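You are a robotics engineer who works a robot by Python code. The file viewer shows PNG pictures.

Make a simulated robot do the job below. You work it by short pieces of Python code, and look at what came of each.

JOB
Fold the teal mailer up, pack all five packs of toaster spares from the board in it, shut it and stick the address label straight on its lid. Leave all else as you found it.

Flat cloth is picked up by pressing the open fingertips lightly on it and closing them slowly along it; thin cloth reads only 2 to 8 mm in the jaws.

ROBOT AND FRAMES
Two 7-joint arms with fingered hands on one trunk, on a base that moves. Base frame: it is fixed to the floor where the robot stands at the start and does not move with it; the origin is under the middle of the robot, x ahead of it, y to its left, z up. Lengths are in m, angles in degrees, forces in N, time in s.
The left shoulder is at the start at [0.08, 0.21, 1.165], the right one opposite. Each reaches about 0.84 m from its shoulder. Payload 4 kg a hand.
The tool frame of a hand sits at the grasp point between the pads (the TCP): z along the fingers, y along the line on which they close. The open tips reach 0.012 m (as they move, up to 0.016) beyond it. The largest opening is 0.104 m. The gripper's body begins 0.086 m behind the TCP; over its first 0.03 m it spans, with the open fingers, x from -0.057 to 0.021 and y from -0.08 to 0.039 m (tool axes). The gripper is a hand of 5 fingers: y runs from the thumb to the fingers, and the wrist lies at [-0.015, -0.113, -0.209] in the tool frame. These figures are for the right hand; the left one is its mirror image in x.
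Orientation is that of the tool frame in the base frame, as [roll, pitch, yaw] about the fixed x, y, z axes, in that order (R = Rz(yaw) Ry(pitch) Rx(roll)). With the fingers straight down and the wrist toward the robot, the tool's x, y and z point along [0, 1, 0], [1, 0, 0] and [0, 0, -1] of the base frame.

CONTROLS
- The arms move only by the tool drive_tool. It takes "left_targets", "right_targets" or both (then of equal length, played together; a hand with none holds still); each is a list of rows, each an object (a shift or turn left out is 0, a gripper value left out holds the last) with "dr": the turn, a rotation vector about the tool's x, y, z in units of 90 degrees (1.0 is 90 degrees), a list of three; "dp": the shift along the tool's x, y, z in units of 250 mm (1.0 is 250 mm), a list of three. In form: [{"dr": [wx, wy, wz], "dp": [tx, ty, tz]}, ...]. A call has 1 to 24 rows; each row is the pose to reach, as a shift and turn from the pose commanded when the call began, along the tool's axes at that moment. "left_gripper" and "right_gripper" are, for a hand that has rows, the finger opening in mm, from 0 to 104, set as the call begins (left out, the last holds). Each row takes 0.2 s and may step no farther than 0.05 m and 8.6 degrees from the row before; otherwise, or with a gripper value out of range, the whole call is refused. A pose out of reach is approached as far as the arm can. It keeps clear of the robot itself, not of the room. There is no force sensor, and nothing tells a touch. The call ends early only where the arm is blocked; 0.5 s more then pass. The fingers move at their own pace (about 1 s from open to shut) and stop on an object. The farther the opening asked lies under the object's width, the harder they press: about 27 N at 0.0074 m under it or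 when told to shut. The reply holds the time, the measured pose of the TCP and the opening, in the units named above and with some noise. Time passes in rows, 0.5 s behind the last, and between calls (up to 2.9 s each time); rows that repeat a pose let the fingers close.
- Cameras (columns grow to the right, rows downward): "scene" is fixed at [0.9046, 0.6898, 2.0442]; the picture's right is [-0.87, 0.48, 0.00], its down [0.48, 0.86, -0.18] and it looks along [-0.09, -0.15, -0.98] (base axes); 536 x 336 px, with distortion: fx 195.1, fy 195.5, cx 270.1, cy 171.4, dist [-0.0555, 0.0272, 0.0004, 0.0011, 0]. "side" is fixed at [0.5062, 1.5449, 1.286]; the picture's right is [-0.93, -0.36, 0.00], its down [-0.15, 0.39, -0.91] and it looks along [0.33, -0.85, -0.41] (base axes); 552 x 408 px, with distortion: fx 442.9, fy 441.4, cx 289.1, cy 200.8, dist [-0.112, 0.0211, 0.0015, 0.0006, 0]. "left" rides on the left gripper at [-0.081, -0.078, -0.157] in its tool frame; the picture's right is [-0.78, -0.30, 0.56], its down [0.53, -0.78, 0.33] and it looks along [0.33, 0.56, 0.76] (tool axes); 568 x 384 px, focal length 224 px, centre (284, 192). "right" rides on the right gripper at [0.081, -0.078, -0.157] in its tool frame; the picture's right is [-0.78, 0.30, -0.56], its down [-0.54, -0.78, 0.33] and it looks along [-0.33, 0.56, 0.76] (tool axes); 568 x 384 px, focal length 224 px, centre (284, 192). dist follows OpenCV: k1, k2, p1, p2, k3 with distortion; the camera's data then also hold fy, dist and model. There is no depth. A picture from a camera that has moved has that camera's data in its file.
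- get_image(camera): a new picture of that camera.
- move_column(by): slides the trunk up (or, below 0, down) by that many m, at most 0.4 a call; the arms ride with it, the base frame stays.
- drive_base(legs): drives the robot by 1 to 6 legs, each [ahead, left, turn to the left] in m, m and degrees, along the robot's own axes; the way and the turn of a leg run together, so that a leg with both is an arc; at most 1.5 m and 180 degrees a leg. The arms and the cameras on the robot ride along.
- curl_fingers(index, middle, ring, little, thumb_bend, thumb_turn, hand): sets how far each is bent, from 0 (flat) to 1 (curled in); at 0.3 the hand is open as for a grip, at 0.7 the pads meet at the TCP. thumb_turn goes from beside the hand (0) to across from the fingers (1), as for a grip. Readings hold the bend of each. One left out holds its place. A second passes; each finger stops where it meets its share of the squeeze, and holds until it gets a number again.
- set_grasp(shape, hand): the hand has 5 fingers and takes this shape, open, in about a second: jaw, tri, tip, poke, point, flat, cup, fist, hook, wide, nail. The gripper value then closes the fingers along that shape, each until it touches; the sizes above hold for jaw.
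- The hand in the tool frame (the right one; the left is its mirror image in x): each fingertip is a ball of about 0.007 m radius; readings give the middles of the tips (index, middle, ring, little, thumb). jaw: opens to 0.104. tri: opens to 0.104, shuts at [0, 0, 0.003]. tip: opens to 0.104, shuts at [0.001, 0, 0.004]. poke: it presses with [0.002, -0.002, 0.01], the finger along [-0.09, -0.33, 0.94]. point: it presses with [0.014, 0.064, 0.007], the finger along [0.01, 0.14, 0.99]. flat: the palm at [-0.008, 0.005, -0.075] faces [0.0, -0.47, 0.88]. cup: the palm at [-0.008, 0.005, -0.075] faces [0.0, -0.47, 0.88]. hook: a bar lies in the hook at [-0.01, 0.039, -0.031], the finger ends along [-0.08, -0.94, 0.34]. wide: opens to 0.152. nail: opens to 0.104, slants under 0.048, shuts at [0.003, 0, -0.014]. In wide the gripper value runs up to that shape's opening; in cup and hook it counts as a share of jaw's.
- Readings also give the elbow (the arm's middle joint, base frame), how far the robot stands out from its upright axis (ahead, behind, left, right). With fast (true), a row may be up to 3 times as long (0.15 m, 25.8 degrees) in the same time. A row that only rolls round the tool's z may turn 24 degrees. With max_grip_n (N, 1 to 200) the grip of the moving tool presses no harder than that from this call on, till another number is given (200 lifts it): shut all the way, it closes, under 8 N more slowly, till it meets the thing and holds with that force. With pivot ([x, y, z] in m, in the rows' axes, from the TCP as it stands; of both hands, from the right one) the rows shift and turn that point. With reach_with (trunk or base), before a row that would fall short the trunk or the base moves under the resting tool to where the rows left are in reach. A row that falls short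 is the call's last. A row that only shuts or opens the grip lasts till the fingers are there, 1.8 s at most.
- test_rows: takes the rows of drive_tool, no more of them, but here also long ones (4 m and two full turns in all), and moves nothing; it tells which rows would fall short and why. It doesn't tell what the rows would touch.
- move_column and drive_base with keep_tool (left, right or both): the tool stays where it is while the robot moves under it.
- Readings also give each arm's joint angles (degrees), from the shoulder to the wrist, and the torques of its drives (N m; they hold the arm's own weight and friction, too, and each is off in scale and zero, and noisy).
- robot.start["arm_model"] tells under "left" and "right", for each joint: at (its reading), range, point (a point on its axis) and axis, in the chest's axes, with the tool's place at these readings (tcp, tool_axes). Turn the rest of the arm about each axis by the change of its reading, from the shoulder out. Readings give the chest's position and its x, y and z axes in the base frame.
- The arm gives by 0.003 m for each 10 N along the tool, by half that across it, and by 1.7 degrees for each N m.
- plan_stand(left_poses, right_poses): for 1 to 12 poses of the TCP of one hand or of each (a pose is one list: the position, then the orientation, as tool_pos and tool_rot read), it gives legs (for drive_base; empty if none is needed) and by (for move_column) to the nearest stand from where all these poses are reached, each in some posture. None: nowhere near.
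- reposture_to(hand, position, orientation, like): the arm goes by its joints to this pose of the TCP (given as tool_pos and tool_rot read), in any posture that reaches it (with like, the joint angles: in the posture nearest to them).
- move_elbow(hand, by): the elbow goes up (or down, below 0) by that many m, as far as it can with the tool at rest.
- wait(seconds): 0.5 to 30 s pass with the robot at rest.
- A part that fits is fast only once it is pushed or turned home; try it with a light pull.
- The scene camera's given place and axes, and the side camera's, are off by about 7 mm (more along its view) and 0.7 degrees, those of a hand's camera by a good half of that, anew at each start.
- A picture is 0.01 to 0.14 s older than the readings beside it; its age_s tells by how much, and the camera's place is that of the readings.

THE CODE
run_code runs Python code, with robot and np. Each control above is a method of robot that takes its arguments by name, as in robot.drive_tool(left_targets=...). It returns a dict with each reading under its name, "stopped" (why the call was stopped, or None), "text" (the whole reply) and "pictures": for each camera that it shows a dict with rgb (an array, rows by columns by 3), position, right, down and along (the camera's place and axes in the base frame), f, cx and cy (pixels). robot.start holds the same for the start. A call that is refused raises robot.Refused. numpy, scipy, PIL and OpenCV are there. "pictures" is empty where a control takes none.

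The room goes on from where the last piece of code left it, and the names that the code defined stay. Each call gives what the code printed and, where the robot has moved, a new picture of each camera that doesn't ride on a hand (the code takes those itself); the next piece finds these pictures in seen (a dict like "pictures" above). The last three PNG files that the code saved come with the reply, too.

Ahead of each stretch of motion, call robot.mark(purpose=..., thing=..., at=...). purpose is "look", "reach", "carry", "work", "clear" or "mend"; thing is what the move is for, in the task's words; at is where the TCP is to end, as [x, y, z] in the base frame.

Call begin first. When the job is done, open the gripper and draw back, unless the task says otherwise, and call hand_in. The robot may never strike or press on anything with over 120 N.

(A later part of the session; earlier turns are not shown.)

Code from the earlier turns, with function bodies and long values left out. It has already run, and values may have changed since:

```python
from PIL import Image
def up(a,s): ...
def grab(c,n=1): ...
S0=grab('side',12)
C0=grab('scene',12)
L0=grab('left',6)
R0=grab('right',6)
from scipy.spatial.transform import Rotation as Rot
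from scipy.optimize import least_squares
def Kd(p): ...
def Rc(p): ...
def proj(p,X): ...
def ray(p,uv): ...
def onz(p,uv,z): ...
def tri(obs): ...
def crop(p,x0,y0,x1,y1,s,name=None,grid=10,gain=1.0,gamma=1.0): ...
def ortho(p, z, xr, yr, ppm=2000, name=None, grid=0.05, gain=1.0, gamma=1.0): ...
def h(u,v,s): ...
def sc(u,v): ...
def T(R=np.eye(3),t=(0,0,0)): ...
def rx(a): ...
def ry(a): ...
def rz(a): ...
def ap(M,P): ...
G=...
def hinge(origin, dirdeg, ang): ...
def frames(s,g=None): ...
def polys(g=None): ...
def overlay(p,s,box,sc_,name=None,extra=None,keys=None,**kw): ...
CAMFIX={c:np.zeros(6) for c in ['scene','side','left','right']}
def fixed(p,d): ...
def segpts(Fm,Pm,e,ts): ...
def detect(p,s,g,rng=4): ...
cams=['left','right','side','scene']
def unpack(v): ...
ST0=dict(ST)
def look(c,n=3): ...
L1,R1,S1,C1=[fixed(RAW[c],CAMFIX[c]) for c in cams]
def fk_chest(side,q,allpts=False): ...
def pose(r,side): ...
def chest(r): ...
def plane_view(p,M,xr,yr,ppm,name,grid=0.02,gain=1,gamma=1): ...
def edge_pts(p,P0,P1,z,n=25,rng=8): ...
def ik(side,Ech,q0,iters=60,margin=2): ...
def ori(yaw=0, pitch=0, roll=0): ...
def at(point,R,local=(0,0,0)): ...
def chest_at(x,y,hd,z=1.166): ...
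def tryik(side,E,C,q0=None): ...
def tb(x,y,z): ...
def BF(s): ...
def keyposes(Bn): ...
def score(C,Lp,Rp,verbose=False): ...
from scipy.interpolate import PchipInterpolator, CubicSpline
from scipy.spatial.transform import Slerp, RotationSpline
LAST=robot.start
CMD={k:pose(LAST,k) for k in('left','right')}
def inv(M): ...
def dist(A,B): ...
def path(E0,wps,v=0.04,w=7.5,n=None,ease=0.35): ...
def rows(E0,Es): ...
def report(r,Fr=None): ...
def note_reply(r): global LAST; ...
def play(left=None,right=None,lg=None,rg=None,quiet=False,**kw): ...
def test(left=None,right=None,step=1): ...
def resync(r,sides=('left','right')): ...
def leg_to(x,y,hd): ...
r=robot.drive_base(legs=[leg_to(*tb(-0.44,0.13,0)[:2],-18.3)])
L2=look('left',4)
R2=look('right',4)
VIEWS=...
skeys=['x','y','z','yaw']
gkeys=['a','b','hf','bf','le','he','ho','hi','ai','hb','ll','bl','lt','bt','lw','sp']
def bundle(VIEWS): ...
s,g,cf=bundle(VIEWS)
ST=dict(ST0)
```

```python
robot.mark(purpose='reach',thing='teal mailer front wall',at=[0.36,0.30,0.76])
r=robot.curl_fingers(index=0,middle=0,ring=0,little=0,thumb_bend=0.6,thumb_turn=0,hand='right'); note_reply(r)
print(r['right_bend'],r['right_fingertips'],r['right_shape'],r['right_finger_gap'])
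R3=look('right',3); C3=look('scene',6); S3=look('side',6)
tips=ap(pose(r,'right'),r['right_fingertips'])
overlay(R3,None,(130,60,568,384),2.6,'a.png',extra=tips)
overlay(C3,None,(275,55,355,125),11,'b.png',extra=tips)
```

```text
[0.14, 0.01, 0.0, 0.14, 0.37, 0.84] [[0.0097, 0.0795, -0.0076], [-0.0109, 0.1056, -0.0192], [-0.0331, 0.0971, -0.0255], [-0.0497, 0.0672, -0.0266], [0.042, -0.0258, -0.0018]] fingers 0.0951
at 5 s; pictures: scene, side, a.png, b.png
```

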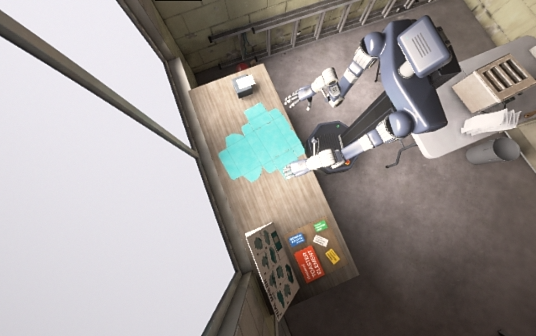

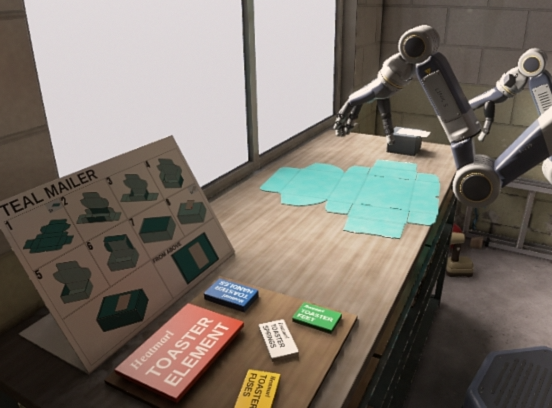

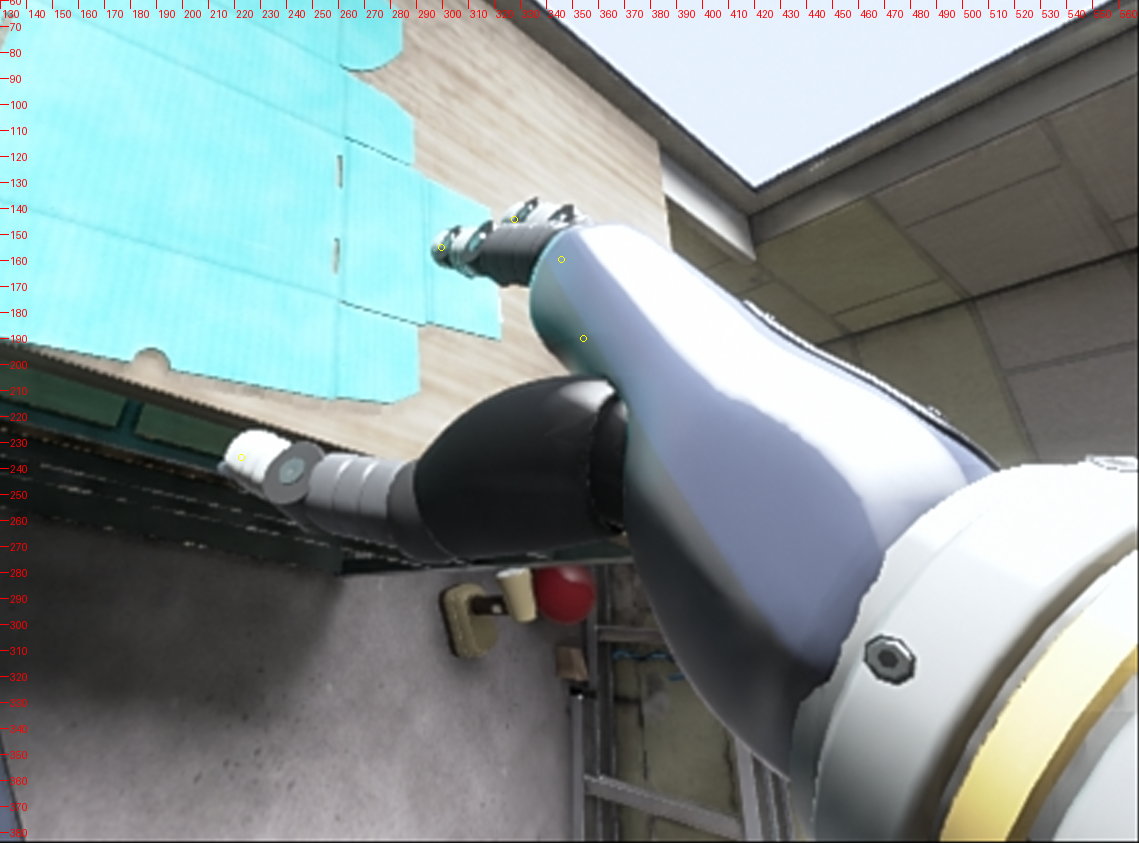

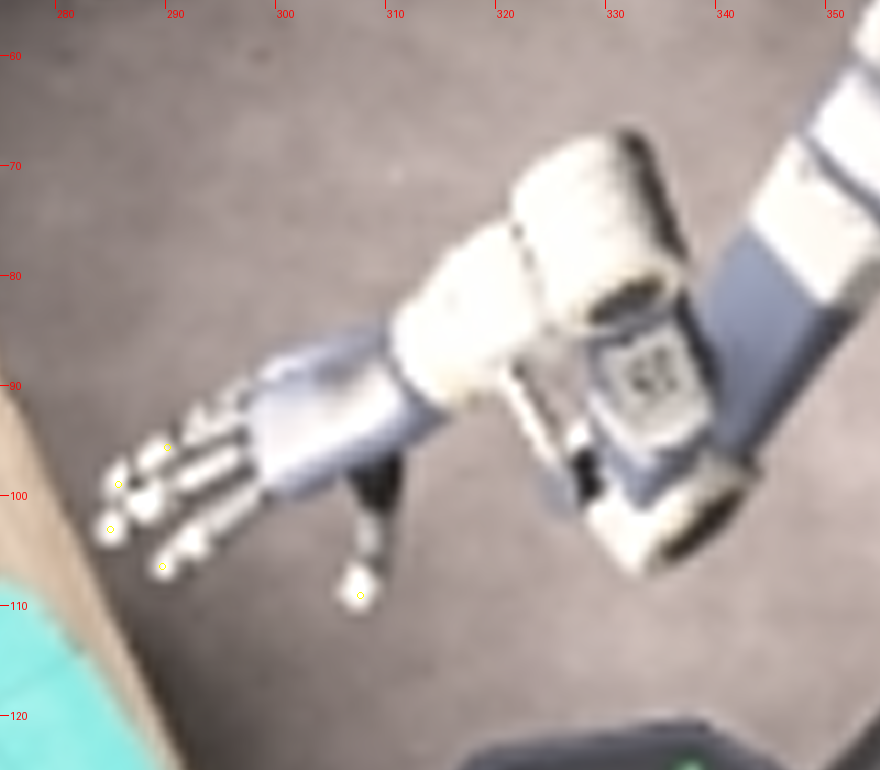

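```python
ZT=0.7595; ZB=0.761
TB=T(rz(-6.3),(0.5096,0.30,ZT))
B0=BF(ST0); Bn=TB@T(rz(25),(0.1177,0.03,0)); BX=B0
Lp=at((0.03,0.0,0.0015+0.011-0.0035),ori(-75))
pl=path(CMD['left'],[B0@T(t=(0,0.01,0.04))@Lp,B0@T(t=(0,0,0.008))@Lp,B0@Lp],v=[0.045,0.02,0.005])
RM=(-0.011,0.1056,-0.019)
pr=path(CMD['right'],[Bn@at((-0.205,0.055,0.02),ori(0,5),RM)],n=len(pl))
print(len(pl)); test(pl,pr)
print(ap(inv(TB),[ (E@np.r_[RM,1])[:3] for E in pr[::3]]).round(3))
robot.mark(purpose='reach',thing='teal mailer',at=pl[-1][:3,3].tolist())
r=play(pl,pr)
print(r['right_bend'],r['right_fingertips'],r['left_bend'],r['left_fingertips'])
```

```text
13
left every row is in reach
left fingertips at the last pose, as now bent (base frame): [[0.718, 0.246, 0.767], [0.735, 0.25, 0.766], [0.751, 0.254, 0.77], [0.765, 0.262, 0.789], [0.689, 0.359, 0.768]]
right every row is in reach
right fingertips at the last pose, as now bent (base frame): [[0.387, 0.317, 0.766], [0.417, 0.305, 0.779], [0.417, 0.282, 0.785], [0.393, 0.256, 0.783], [0.278, 0.313, 0.751]]
[[ 0.035 -0.091  0.2  ]
 [ 0.009 -0.071  0.158]
 [-0.026 -0.047  0.107]
 [-0.062 -0.024  0.058]
 [-0.091 -0.007  0.02 ]]
reply: ["left joints allow a turn about the tool's z of: [20.0, -110.0]", "right joints allow a turn about the tool's z of: [50.0, -90.0]"]
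left pos [0.0298 0.0003 0.0142] lag mm [-0.2  0.3  5.2] deg 1.0 gap 0.1031 q [-6, 50, -8, 42, 34, -64, -50] tq [-0.57, 10.49, 0.97, 3.98, -0.09, 0.25, -0.21]
right pos [-0.3627 -0.0048 -0.0086] lag mm [-1.3  1.  -0.5] deg 0.2 gap 0.1166 q [-37, -40, 16, 125, 22, -46, -18] tq [0.04, -1.98, 0.57, 7.86, 0.38, 1.34, 0.16]
t 8.1 stopped None
[0.0, 0.0, 0.0, 0.0, 0.39, 0.09] [[0.0122, 0.0964, -0.0253], [-0.0104, 0.106, -0.0193], [-0.033, 0.0982, -0.0246], [-0.0535, 0.0755, -0.0366], [0.0973, 0.0063, -0.0696]] [0.3, 0.31, 0.3, 0.3, 0.3, 0.97] [[-0.0052, 0.0582, 0.0027], [0.0111, 0.0584, 0.0035], [0.0282, 0.0602, -0.0001], [0.0435, 0.057, -0.0194], [-0.0007, -0.0589, 0.0021]]
at 8 s; pictures: scene, side
```

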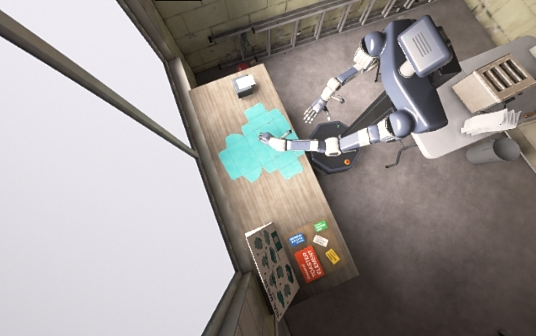

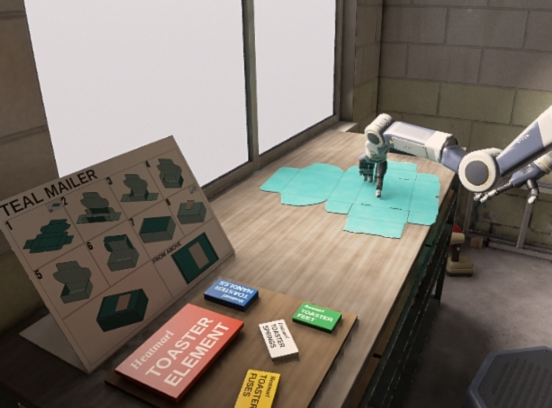

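```python
ZT=0.7605; TB=T(rz(-6.3),(0.5096,0.30,ZT))
Bn=TB@T(rz(25),(0.1177,0.03,0)); BX=Bn
Lp=at((0.03,0.0,0.009),ori(-75))
pl=path(CMD['left'],[Bn@Lp],v=0.012,w=3.5,ease=0.8)
robot.mark(purpose='work',thing='teal mailer',at=pl[-1][:3,3].tolist())
r=play(pl)
print(r['right_bend'],r['right_fingertips'])
ST.update(x=Bn[0,3],y=Bn[1,3],z=0.762,yaw=18.7)
def views(cs=('left','right','side','scene'),n=3):
    global V
    V={c:look(c,n if c in('left','right') else 2*n) for c in cs}; return V
def sheet(ims,name,cols=2):
    W=max(i.width for i in ims); rows_=[ims[i:i+cols] for i in range(0,len(ims),cols)]
    S=Image.new('RGB',(max(sum(i.width for i in r) for r in rows_),sum(max(i.height for i in r) for r in rows_))); y=0
    for r in rows_:
        x=0
        for i in r: S.paste(i,(x,y)); x+=i.width
        y+=max(i.height for i in r)
    S.save(name)
def show(s='ST',name='a.png',sbox=(270,95,470,255),cbox=(220,85,340,195),extra=None):
    s=ST if isinstance(s,str) else s
    sheet([overlay(V['left'],s,(0,0,568,384),1.4,grid=40,extra=extra),overlay(V['right'],s,(0,0,568,384),1.4,grid=40,extra=extra),
           overlay(V['side'],s,sbox,795/(sbox[2]-sbox[0]),grid=20,extra=extra),overlay(V['scene'],s,cbox,795/(cbox[2]-cbox[0])*0.88,grid=20,extra=extra)],name)
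views(); show()
```

```text
reply: ["left joints allow a turn about the tool's z of: [70.0, -120.0]"]
left pos [ 0.0319 -0.0021  0.0126] lag mm [ 1.9 -2.1  3.6] deg 1.1 gap 0.1036 q [-6, 33, -9, 68, 20, -66, -25] tq [-0.06, 8.34, 1.2, 4.07, 0.06, -0.3, -0.19]
right pos [-0.31    0.0688 -0.0079] lag mm [-1.4  2.8  1.2] deg 0.1 gap 0.1167 q [-37, -40, 16, 126, 22, -46, -18] tq [-0.23, -1.38, 0.78, 7.97, 0.27, 1.36, 0.22]
t 9.8 stopped None
[0.0, 0.0, 0.0, 0.0, 0.39, 0.1] [[0.0122, 0.0964, -0.0253], [-0.0104, 0.106, -0.0193], [-0.033, 0.0982, -0.0246], [-0.0535, 0.0755, -0.0366], [0.0974, 0.0057, -0.0716]]
at 10 s; pictures: scene, side, a.png
```

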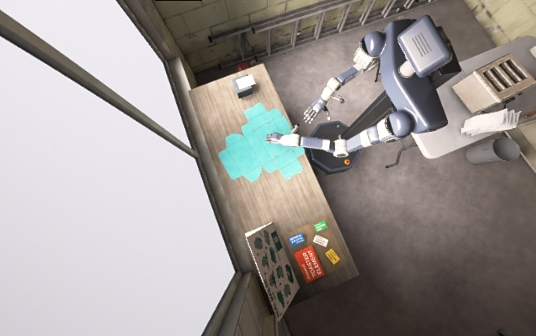

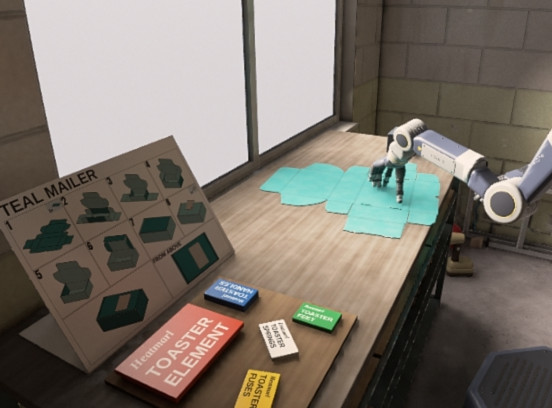

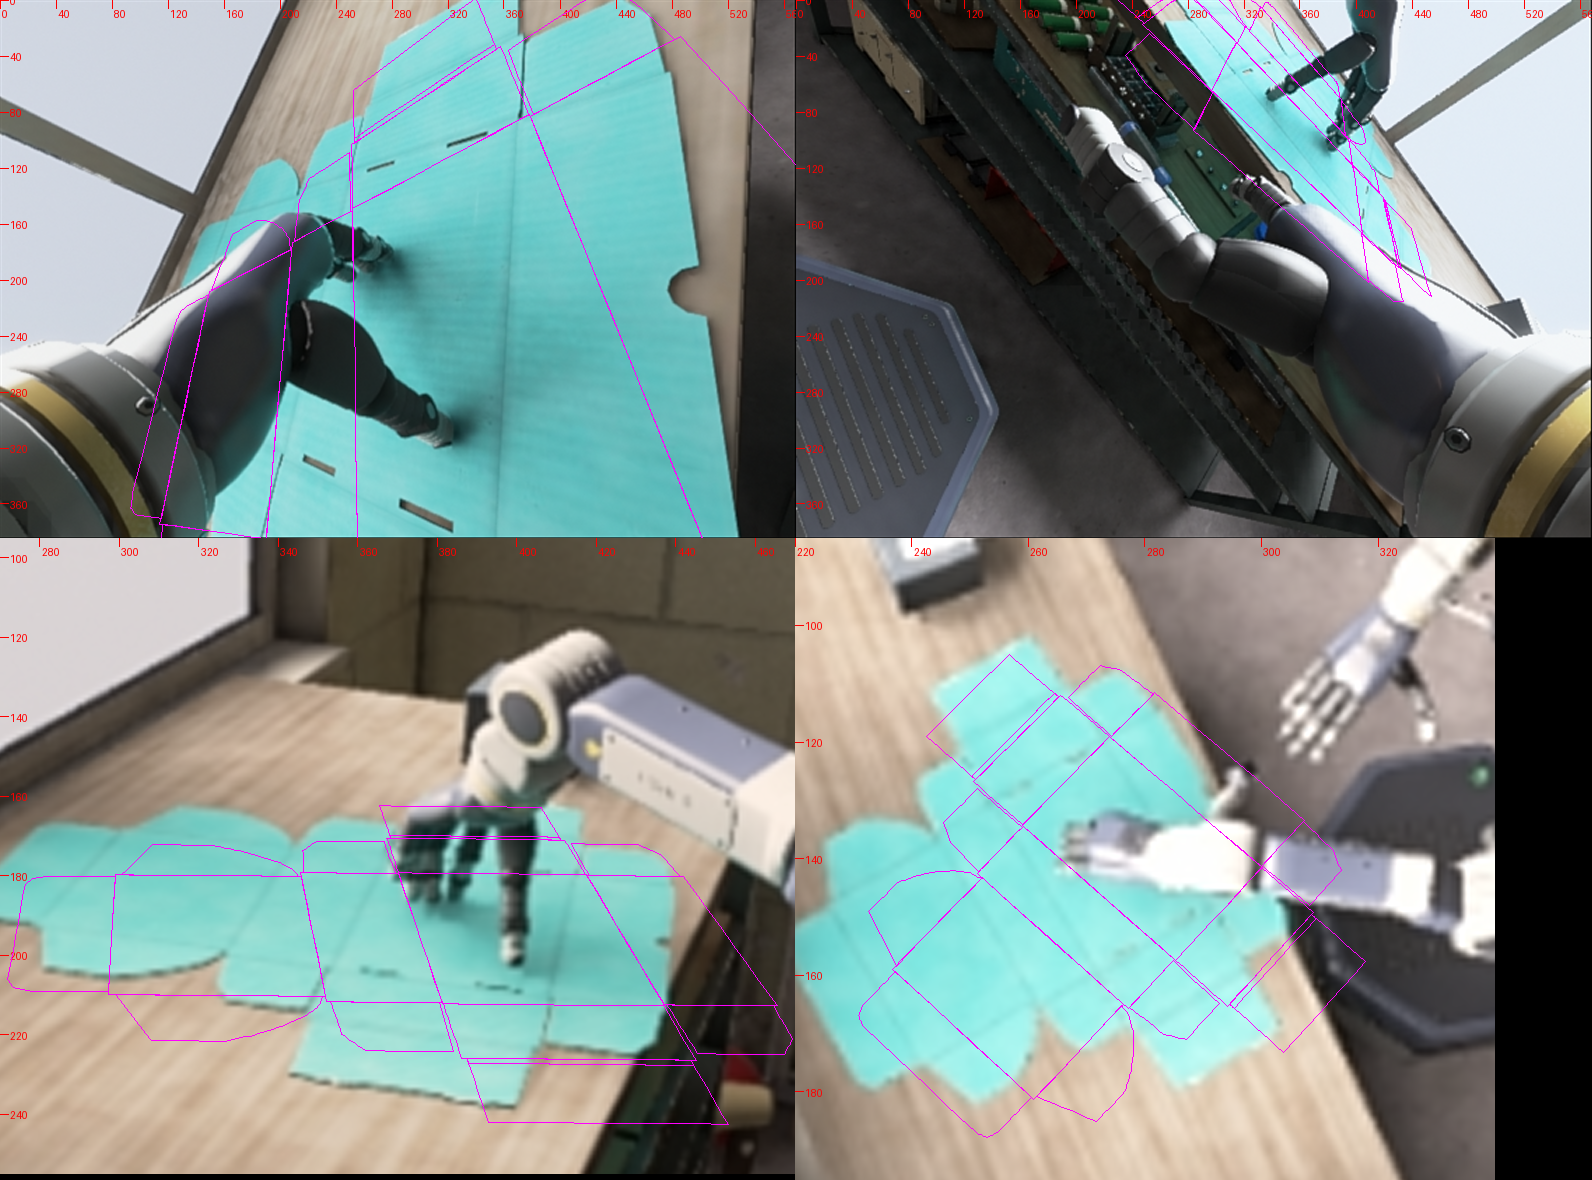

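```python
B0=BF(ST0); BX=B0
robot.mark(purpose='mend',thing='teal mailer',at=ap(B0,[0.03,0,0.0])[0].tolist())
r=robot.set_grasp(shape='wide',hand='left'); note_reply(r); report(r,BX)
print(r['left_bend'],r['left_fingertips'])
ST=dict(ST0); ST['z']=0.762
views(); show(extra=ap(pose(r,'left'),r['left_fingertips']))
```

```text
left pos [-0.0179  0.0279  0.0097] lag mm [0.1 1.3 0.7] deg 0.4 gap 0.1509 q [-6, 33, -9, 68, 20, -66, -25] tq [-0.55, 12.35, 1.21, 6.13, 0.25, 0.65, -0.12]
right pos [-0.3636 -0.0033 -0.0078] lag mm [-2.2  2.4  1.3] deg 0.1 gap 0.1151 q [-37, -40, 16, 126, 22, -46, -18] tq [-0.25, -2.16, 0.65, 8.27, 0.26, 1.47, 0.2]
t 10.7 stopped None
[0.15, 0.17, 0.14, 0.05, 0.0, 1.0] [[-0.0057, 0.0808, -0.0136], [0.0111, 0.082, -0.0133], [0.0284, 0.0816, -0.0145], [0.0447, 0.0729, -0.0328], [-0.0016, -0.083, -0.0143]]
at 11 s; pictures: scene, side, a.png
```

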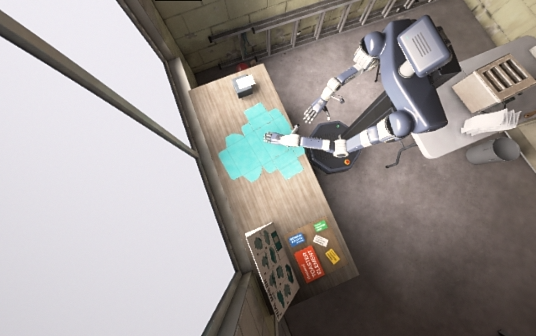

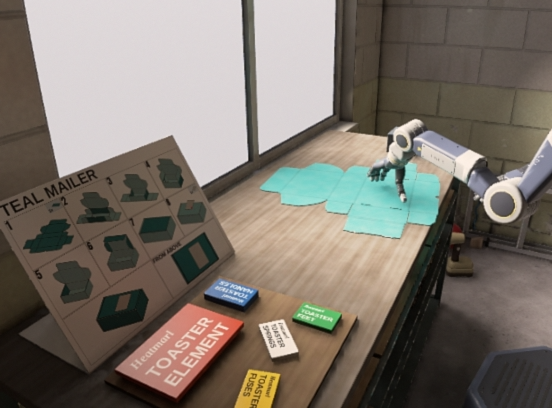

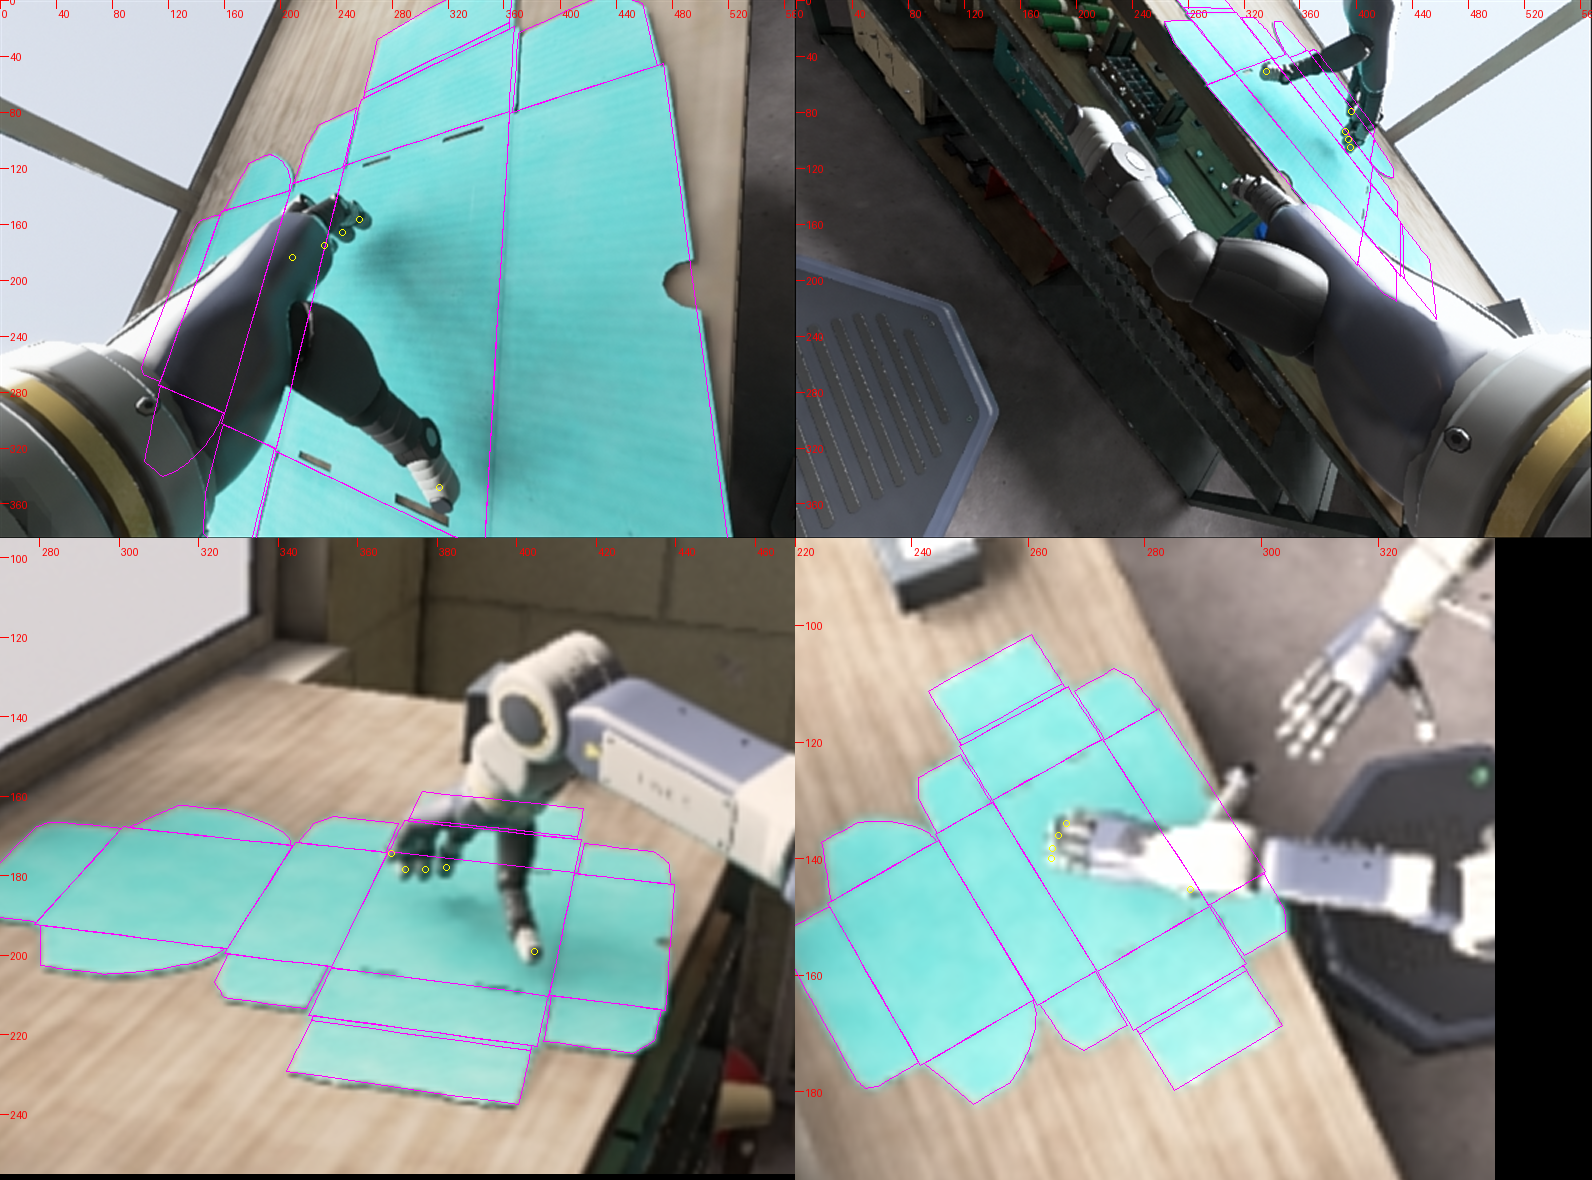

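```python
Lp=at((0.028,0.0,-0.0085),ori(-80))
pl=path(CMD['left'],[B0@T(t=(0,0,0.01))@Lp,B0@Lp],v=[0.02,0.005])
pl+=path(pl[-1],[Bn@Lp],v=0.012,w=3.5,ease=0.8)
BX=Bn
robot.mark(purpose='work',thing='teal mailer',at=pl[-1][:3,3].tolist())
r=play(pl); print(r['left_bend'],r['left_fingertips'])
ST.update(x=Bn[0,3],y=Bn[1,3],z=0.762,yaw=18.7)
views(); show()
```

```text
reply: ["left joints allow a turn about the tool's z of: [60.0, -130.0]"]
left pos [ 0.0296 -0.0009 -0.0057] lag mm [ 1.6 -0.9  2.8] deg 0.7 gap 0.1518 q [-5, 34, -9, 64, 24, -65, -33] tq [-0.3, 8.67, 1.25, 4.33, 0.18, -0.03, -0.13]
right pos [-0.3101  0.0688 -0.0079] lag mm [-1.5  2.8  1.2] deg 0.1 gap 0.1156 q [-37, -40, 16, 126, 22, -46, -18] tq [-0.28, -1.39, 0.85, 8.05, 0.28, 1.34, 0.22]
t 13.6 stopped None
[0.14, 0.16, 0.13, 0.0, 0.0, 1.0] [[-0.007, 0.0822, -0.0151], [0.0113, 0.0822, -0.0129], [0.0285, 0.0836, -0.0174], [0.046, 0.0771, -0.0376], [-0.001, -0.0839, -0.015]]
at 14 s; pictures: scene, side, a.png
```

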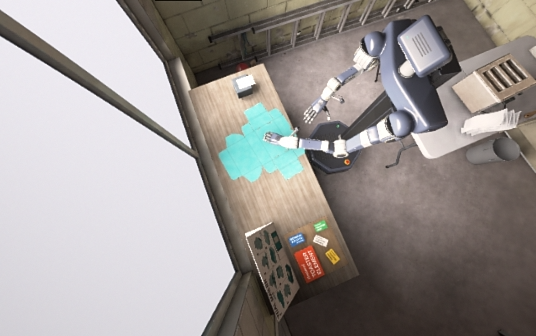

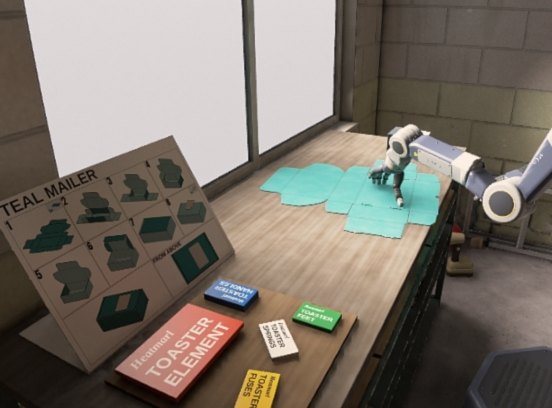

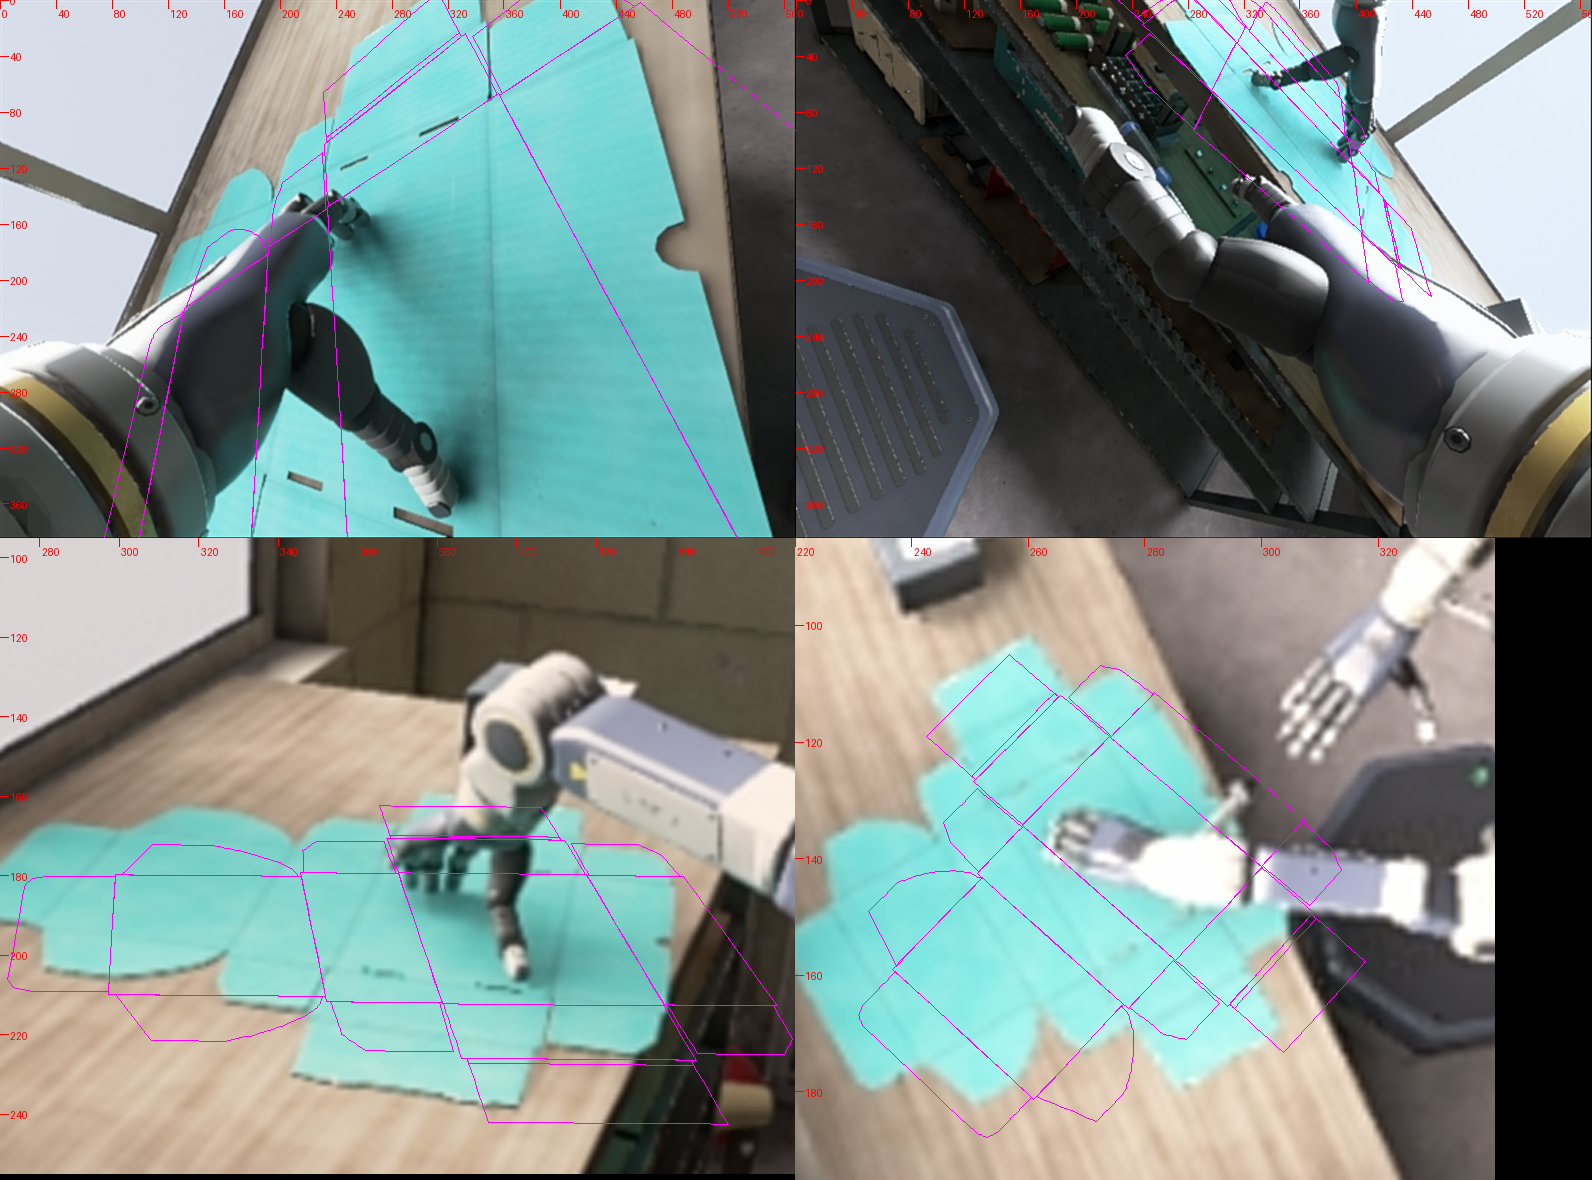

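```python
ST=dict(ST0); ST['z']=0.762
def top_view(p,Fr,ur,vr,z,ppm,name=None,grid=0.02,**kw):
    # picture: up = +u, left = +v; labels are -v (columns) and -u (rows)
    return plane_view(p,Fr@T(np.array([[0,-1,0],[-1,0,0],[0,0,-1.]]),(0,0,z)),(-vr[1],-vr[0]),(-ur[1],-ur[0]),ppm,name,grid,**kw)
L2c=fixed(L2['raw'],CAMFIX['left']); R2c=fixed(R2['raw'],CAMFIX['right'])
ims=[top_view(p,TB,(-0.04,0.06),(-0.06,0.22),0.001,5000) for p in (V['left'],R2c,V['right'])]
sheet(ims,'a.png',cols=1)
Fm=frames(ST); print(ap(inv(TB)@Fm['F'],polys()['F']).round(4)); print(ap(inv(TB)@Fm['FL'],polys()['FL']).round(4))
```

```text
[[ 0.0731  0.1262  0.0015]
 [-0.0049  0.1145  0.0015]
 [ 0.0309 -0.1228  0.0015]
 [ 0.1089 -0.1111  0.0015]]
[[ 0.0711  0.1259  0.0015]
 [ 0.0593  0.1977  0.0015]
 [ 0.0026  0.1891  0.0015]
 [-0.0068  0.1644  0.0015]
 [-0.0024  0.1148  0.0015]]
at 14 s; pictures: a.png
```

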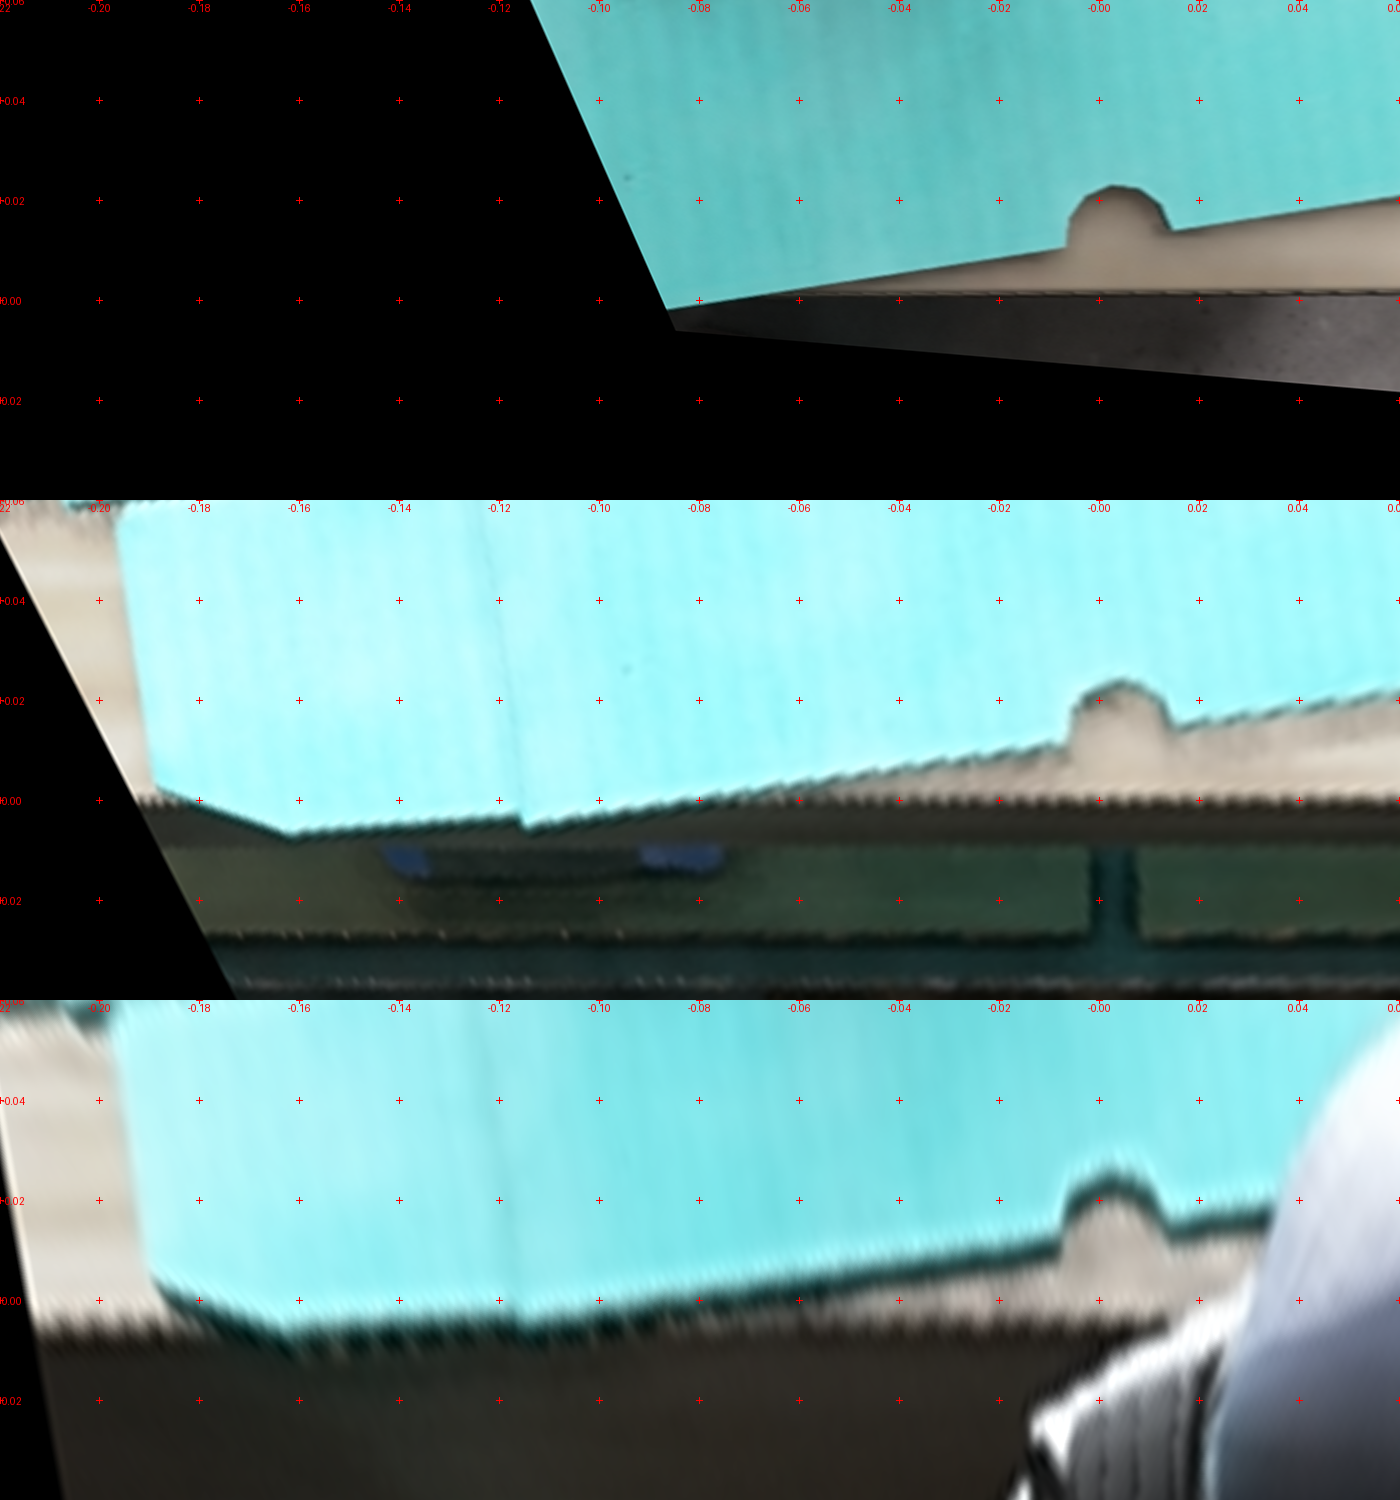

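```python
BX=B0=BF(ST0)
RM=(-0.0104,0.106,-0.0193)
Lp=at((0.03,0.0,-0.009),ori(-82))
pl=path(CMD['left'],[CMD['left']@T(t=(0,0,-0.008)),B0@T(t=(0,0,0.008))@Lp,B0@Lp],v=[0.01,0.02,0.006])
Ro=ori(8,10)
pr=path(CMD['right'],[TB@at((-0.035,0.10,-0.016),Ro,RM),TB@at((-0.0075,0.107,-0.015),Ro,RM)],v=[0.025,0.009])
pr2=path(pr[-1],[TB@at((-0.0072,0.107,0.002),Ro,RM),TB@at((-0.005,0.106,0.010),Ro,RM),TB@at((0.008,0.098,0.015),Ro,RM)],v=0.007,ease=0.1)
print(len(pl),len(pr),len(pr2)); test(right=pr+pr2)
robot.mark(purpose='reach',thing='teal mailer front wall',at=pr2[-1][:3,3].tolist())
r=play(pl,pr+pr2)
views(); show()
```

```text
6 11 7
right every row is in reach
right fingertips at the last pose, as now bent (base frame): [[0.516, 0.421, 0.779], [0.528, 0.398, 0.775], [0.52, 0.376, 0.779], [0.496, 0.355, 0.788], [0.418, 0.502, 0.808]]
reply: ["left joints allow a turn about the tool's z of: [10.0, -120.0]", "right joints allow a turn about the tool's z of: [80.0, -190.0]"]
left pos [ 0.0317 -0.0003 -0.003 ] lag mm [ 1.7 -0.3  6. ] deg 0.4 gap 0.1519 q [-5, 54, -8, 32, 38, -64, -60] tq [-0.89, 10.74, 0.75, 2.95, -0.04, -0.04, -0.06]
right pos [-0.2485  0.1149 -0.0219] lag mm [-2.4  1.7  0.5] deg 0.4 gap 0.116 q [-4, -13, -41, 106, -30, -54, 30] tq [0.17, 3.47, -0.05, 10.15, -1.09, 2.18, 0.3]
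t 17.7 stopped None
at 18 s; pictures: scene, side, a.png
```

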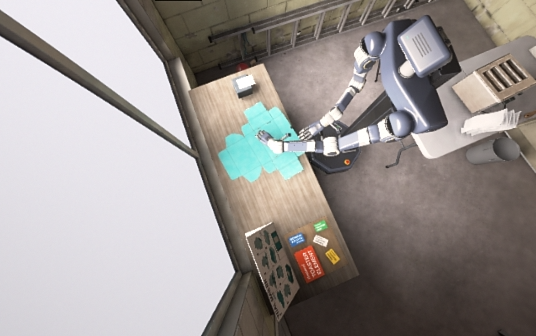

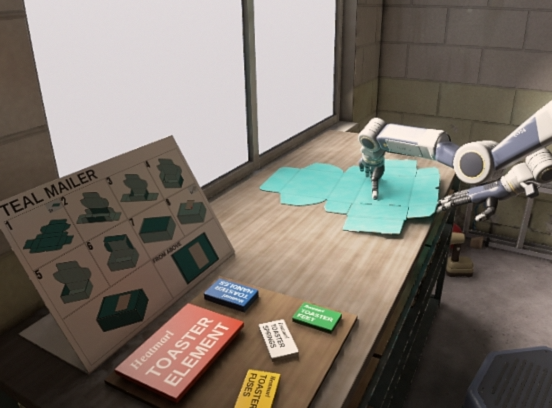

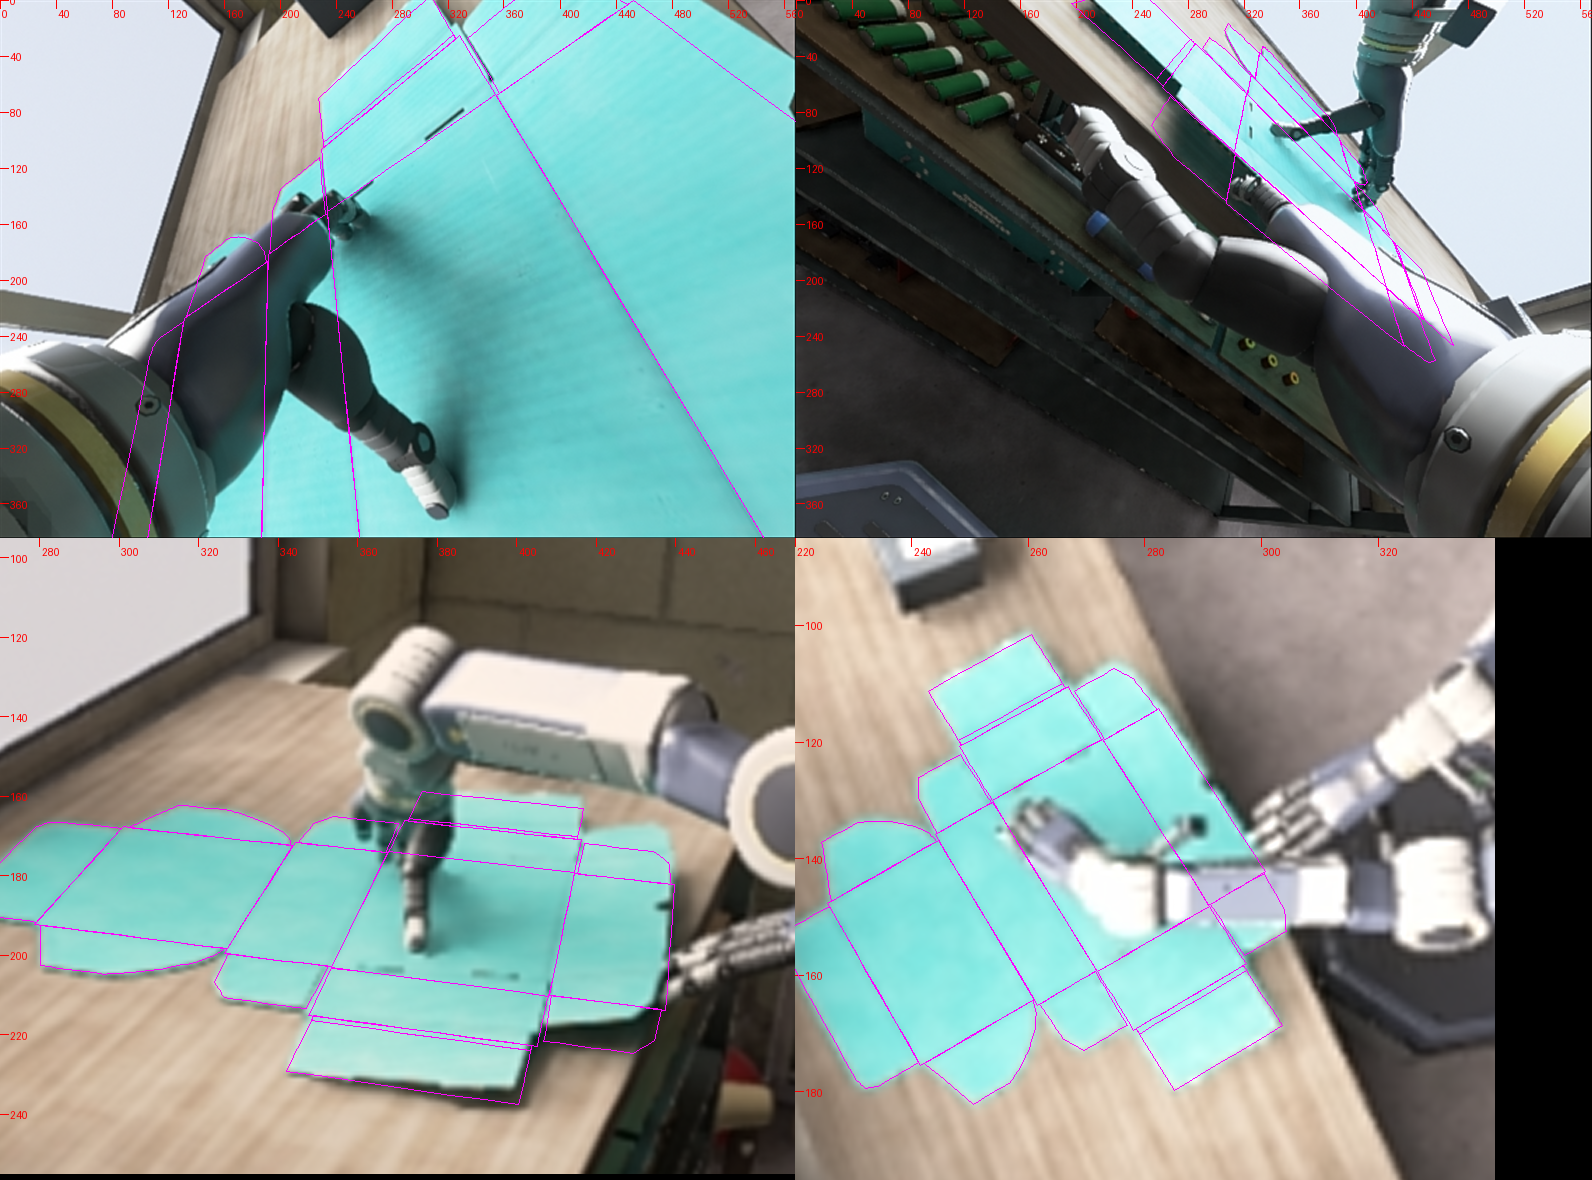

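```python
def fit_edges(s0,keys,VV,rng=(8,5,4),prior=None,verbose=True):
    s=dict(s0); sc_={k:(0.001 if k in'xyz' else 1) for k in keys}
    for rg in rng:
        OB=[detect(p,s,G,rg if p['f']>200 else min(rg,4)) for p in VV]
        def res(v):
            t=dict(s); t.update(zip(keys,v)); Fm=frames(t);Pm=polys(); r=[]
            for p,ob in zip(VV,OB):
                if not ob: continue
                uv=proj(p,np.array([segpts(Fm,Pm,o[0],[o[1]])[0] for o in ob]))
                r+=[(uv[i]-o[2])@o[3]/0.5 for i,o in enumerate(ob)]
            r+=[(t[k]-s0[k])/sc_[k]/(prior or {}).get(k,15) for k in keys]
            return np.array(r)
        o=least_squares(res,[s[k] for k in keys],loss='cauchy',x_scale=[sc_[k] for k in keys]); s.update(zip(keys,o.x))
    sd=np.sqrt(np.diag(np.linalg.inv(o.jac.T@o.jac+1e-9*np.eye(len(keys)))))
    if verbose: print([len(b) for b in OB],' '.join('%s %.4g(%.1g)'%(k,s[k],d) for k,d in zip(keys,sd)))
    return s
s=dict(ST); s.update(pitch=3,z=0.766,F=5,B=3)
s=fit_edges(s,['x','y','z','yaw','pitch','roll','F','B','Lid','FL','FR','OL','OR'],[V[c] for c in V])
overlay(V['side'],s,(250,150,480,250),6.5,'a.png')
print(LAST['right_fingertips'],LAST['left_fingertips'])
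print(ap(inv(BX)@pose(LAST,'left'),LAST['left_fingertips']).round(4)); print(ap(inv(BX)@pose(LAST,'right'),LAST['right_fingertips']).round(4))
```

```text
[26, 32, 74, 78] x 0.6787(0.0002) y 0.3(0.0006) z 0.768(0.0006) yaw 2.097(0.09) pitch 4.44(0.3) roll 0.2621(0.1) F 7.446(2) B 3.804(0.8) Lid 0.7112(0.8) FL 0.9789(6) FR 1.187(1) OL -0.6442(0.4) OR -0.4182(0.4)
[[0.0122, 0.0964, -0.0253], [-0.0105, 0.1077, -0.0209], [-0.033, 0.0982, -0.0246], [-0.0535, 0.0755, -0.0366], [0.0954, 0.0071, -0.0705]] [[-0.007, 0.0822, -0.0151], [0.0113, 0.0829, -0.014], [0.0285, 0.0836, -0.0174], [0.046, 0.0771, -0.0376], [0.0003, -0.0838, -0.0159]]
[[ 0.0361 -0.0826  0.0123]
 [ 0.0543 -0.0807  0.0114]
 [ 0.0714 -0.079   0.0149]
 [ 0.0877 -0.0701  0.0352]
 [ 0.0202  0.0828  0.0126]]
[[-0.1575  0.1263  0.0191]
 [-0.1459  0.1035  0.0167]
 [-0.1561  0.0811  0.0188]
 [-0.1807  0.0609  0.027 ]
 [-0.2522  0.2106  0.0485]]
at 18 s; pictures: a.png
```

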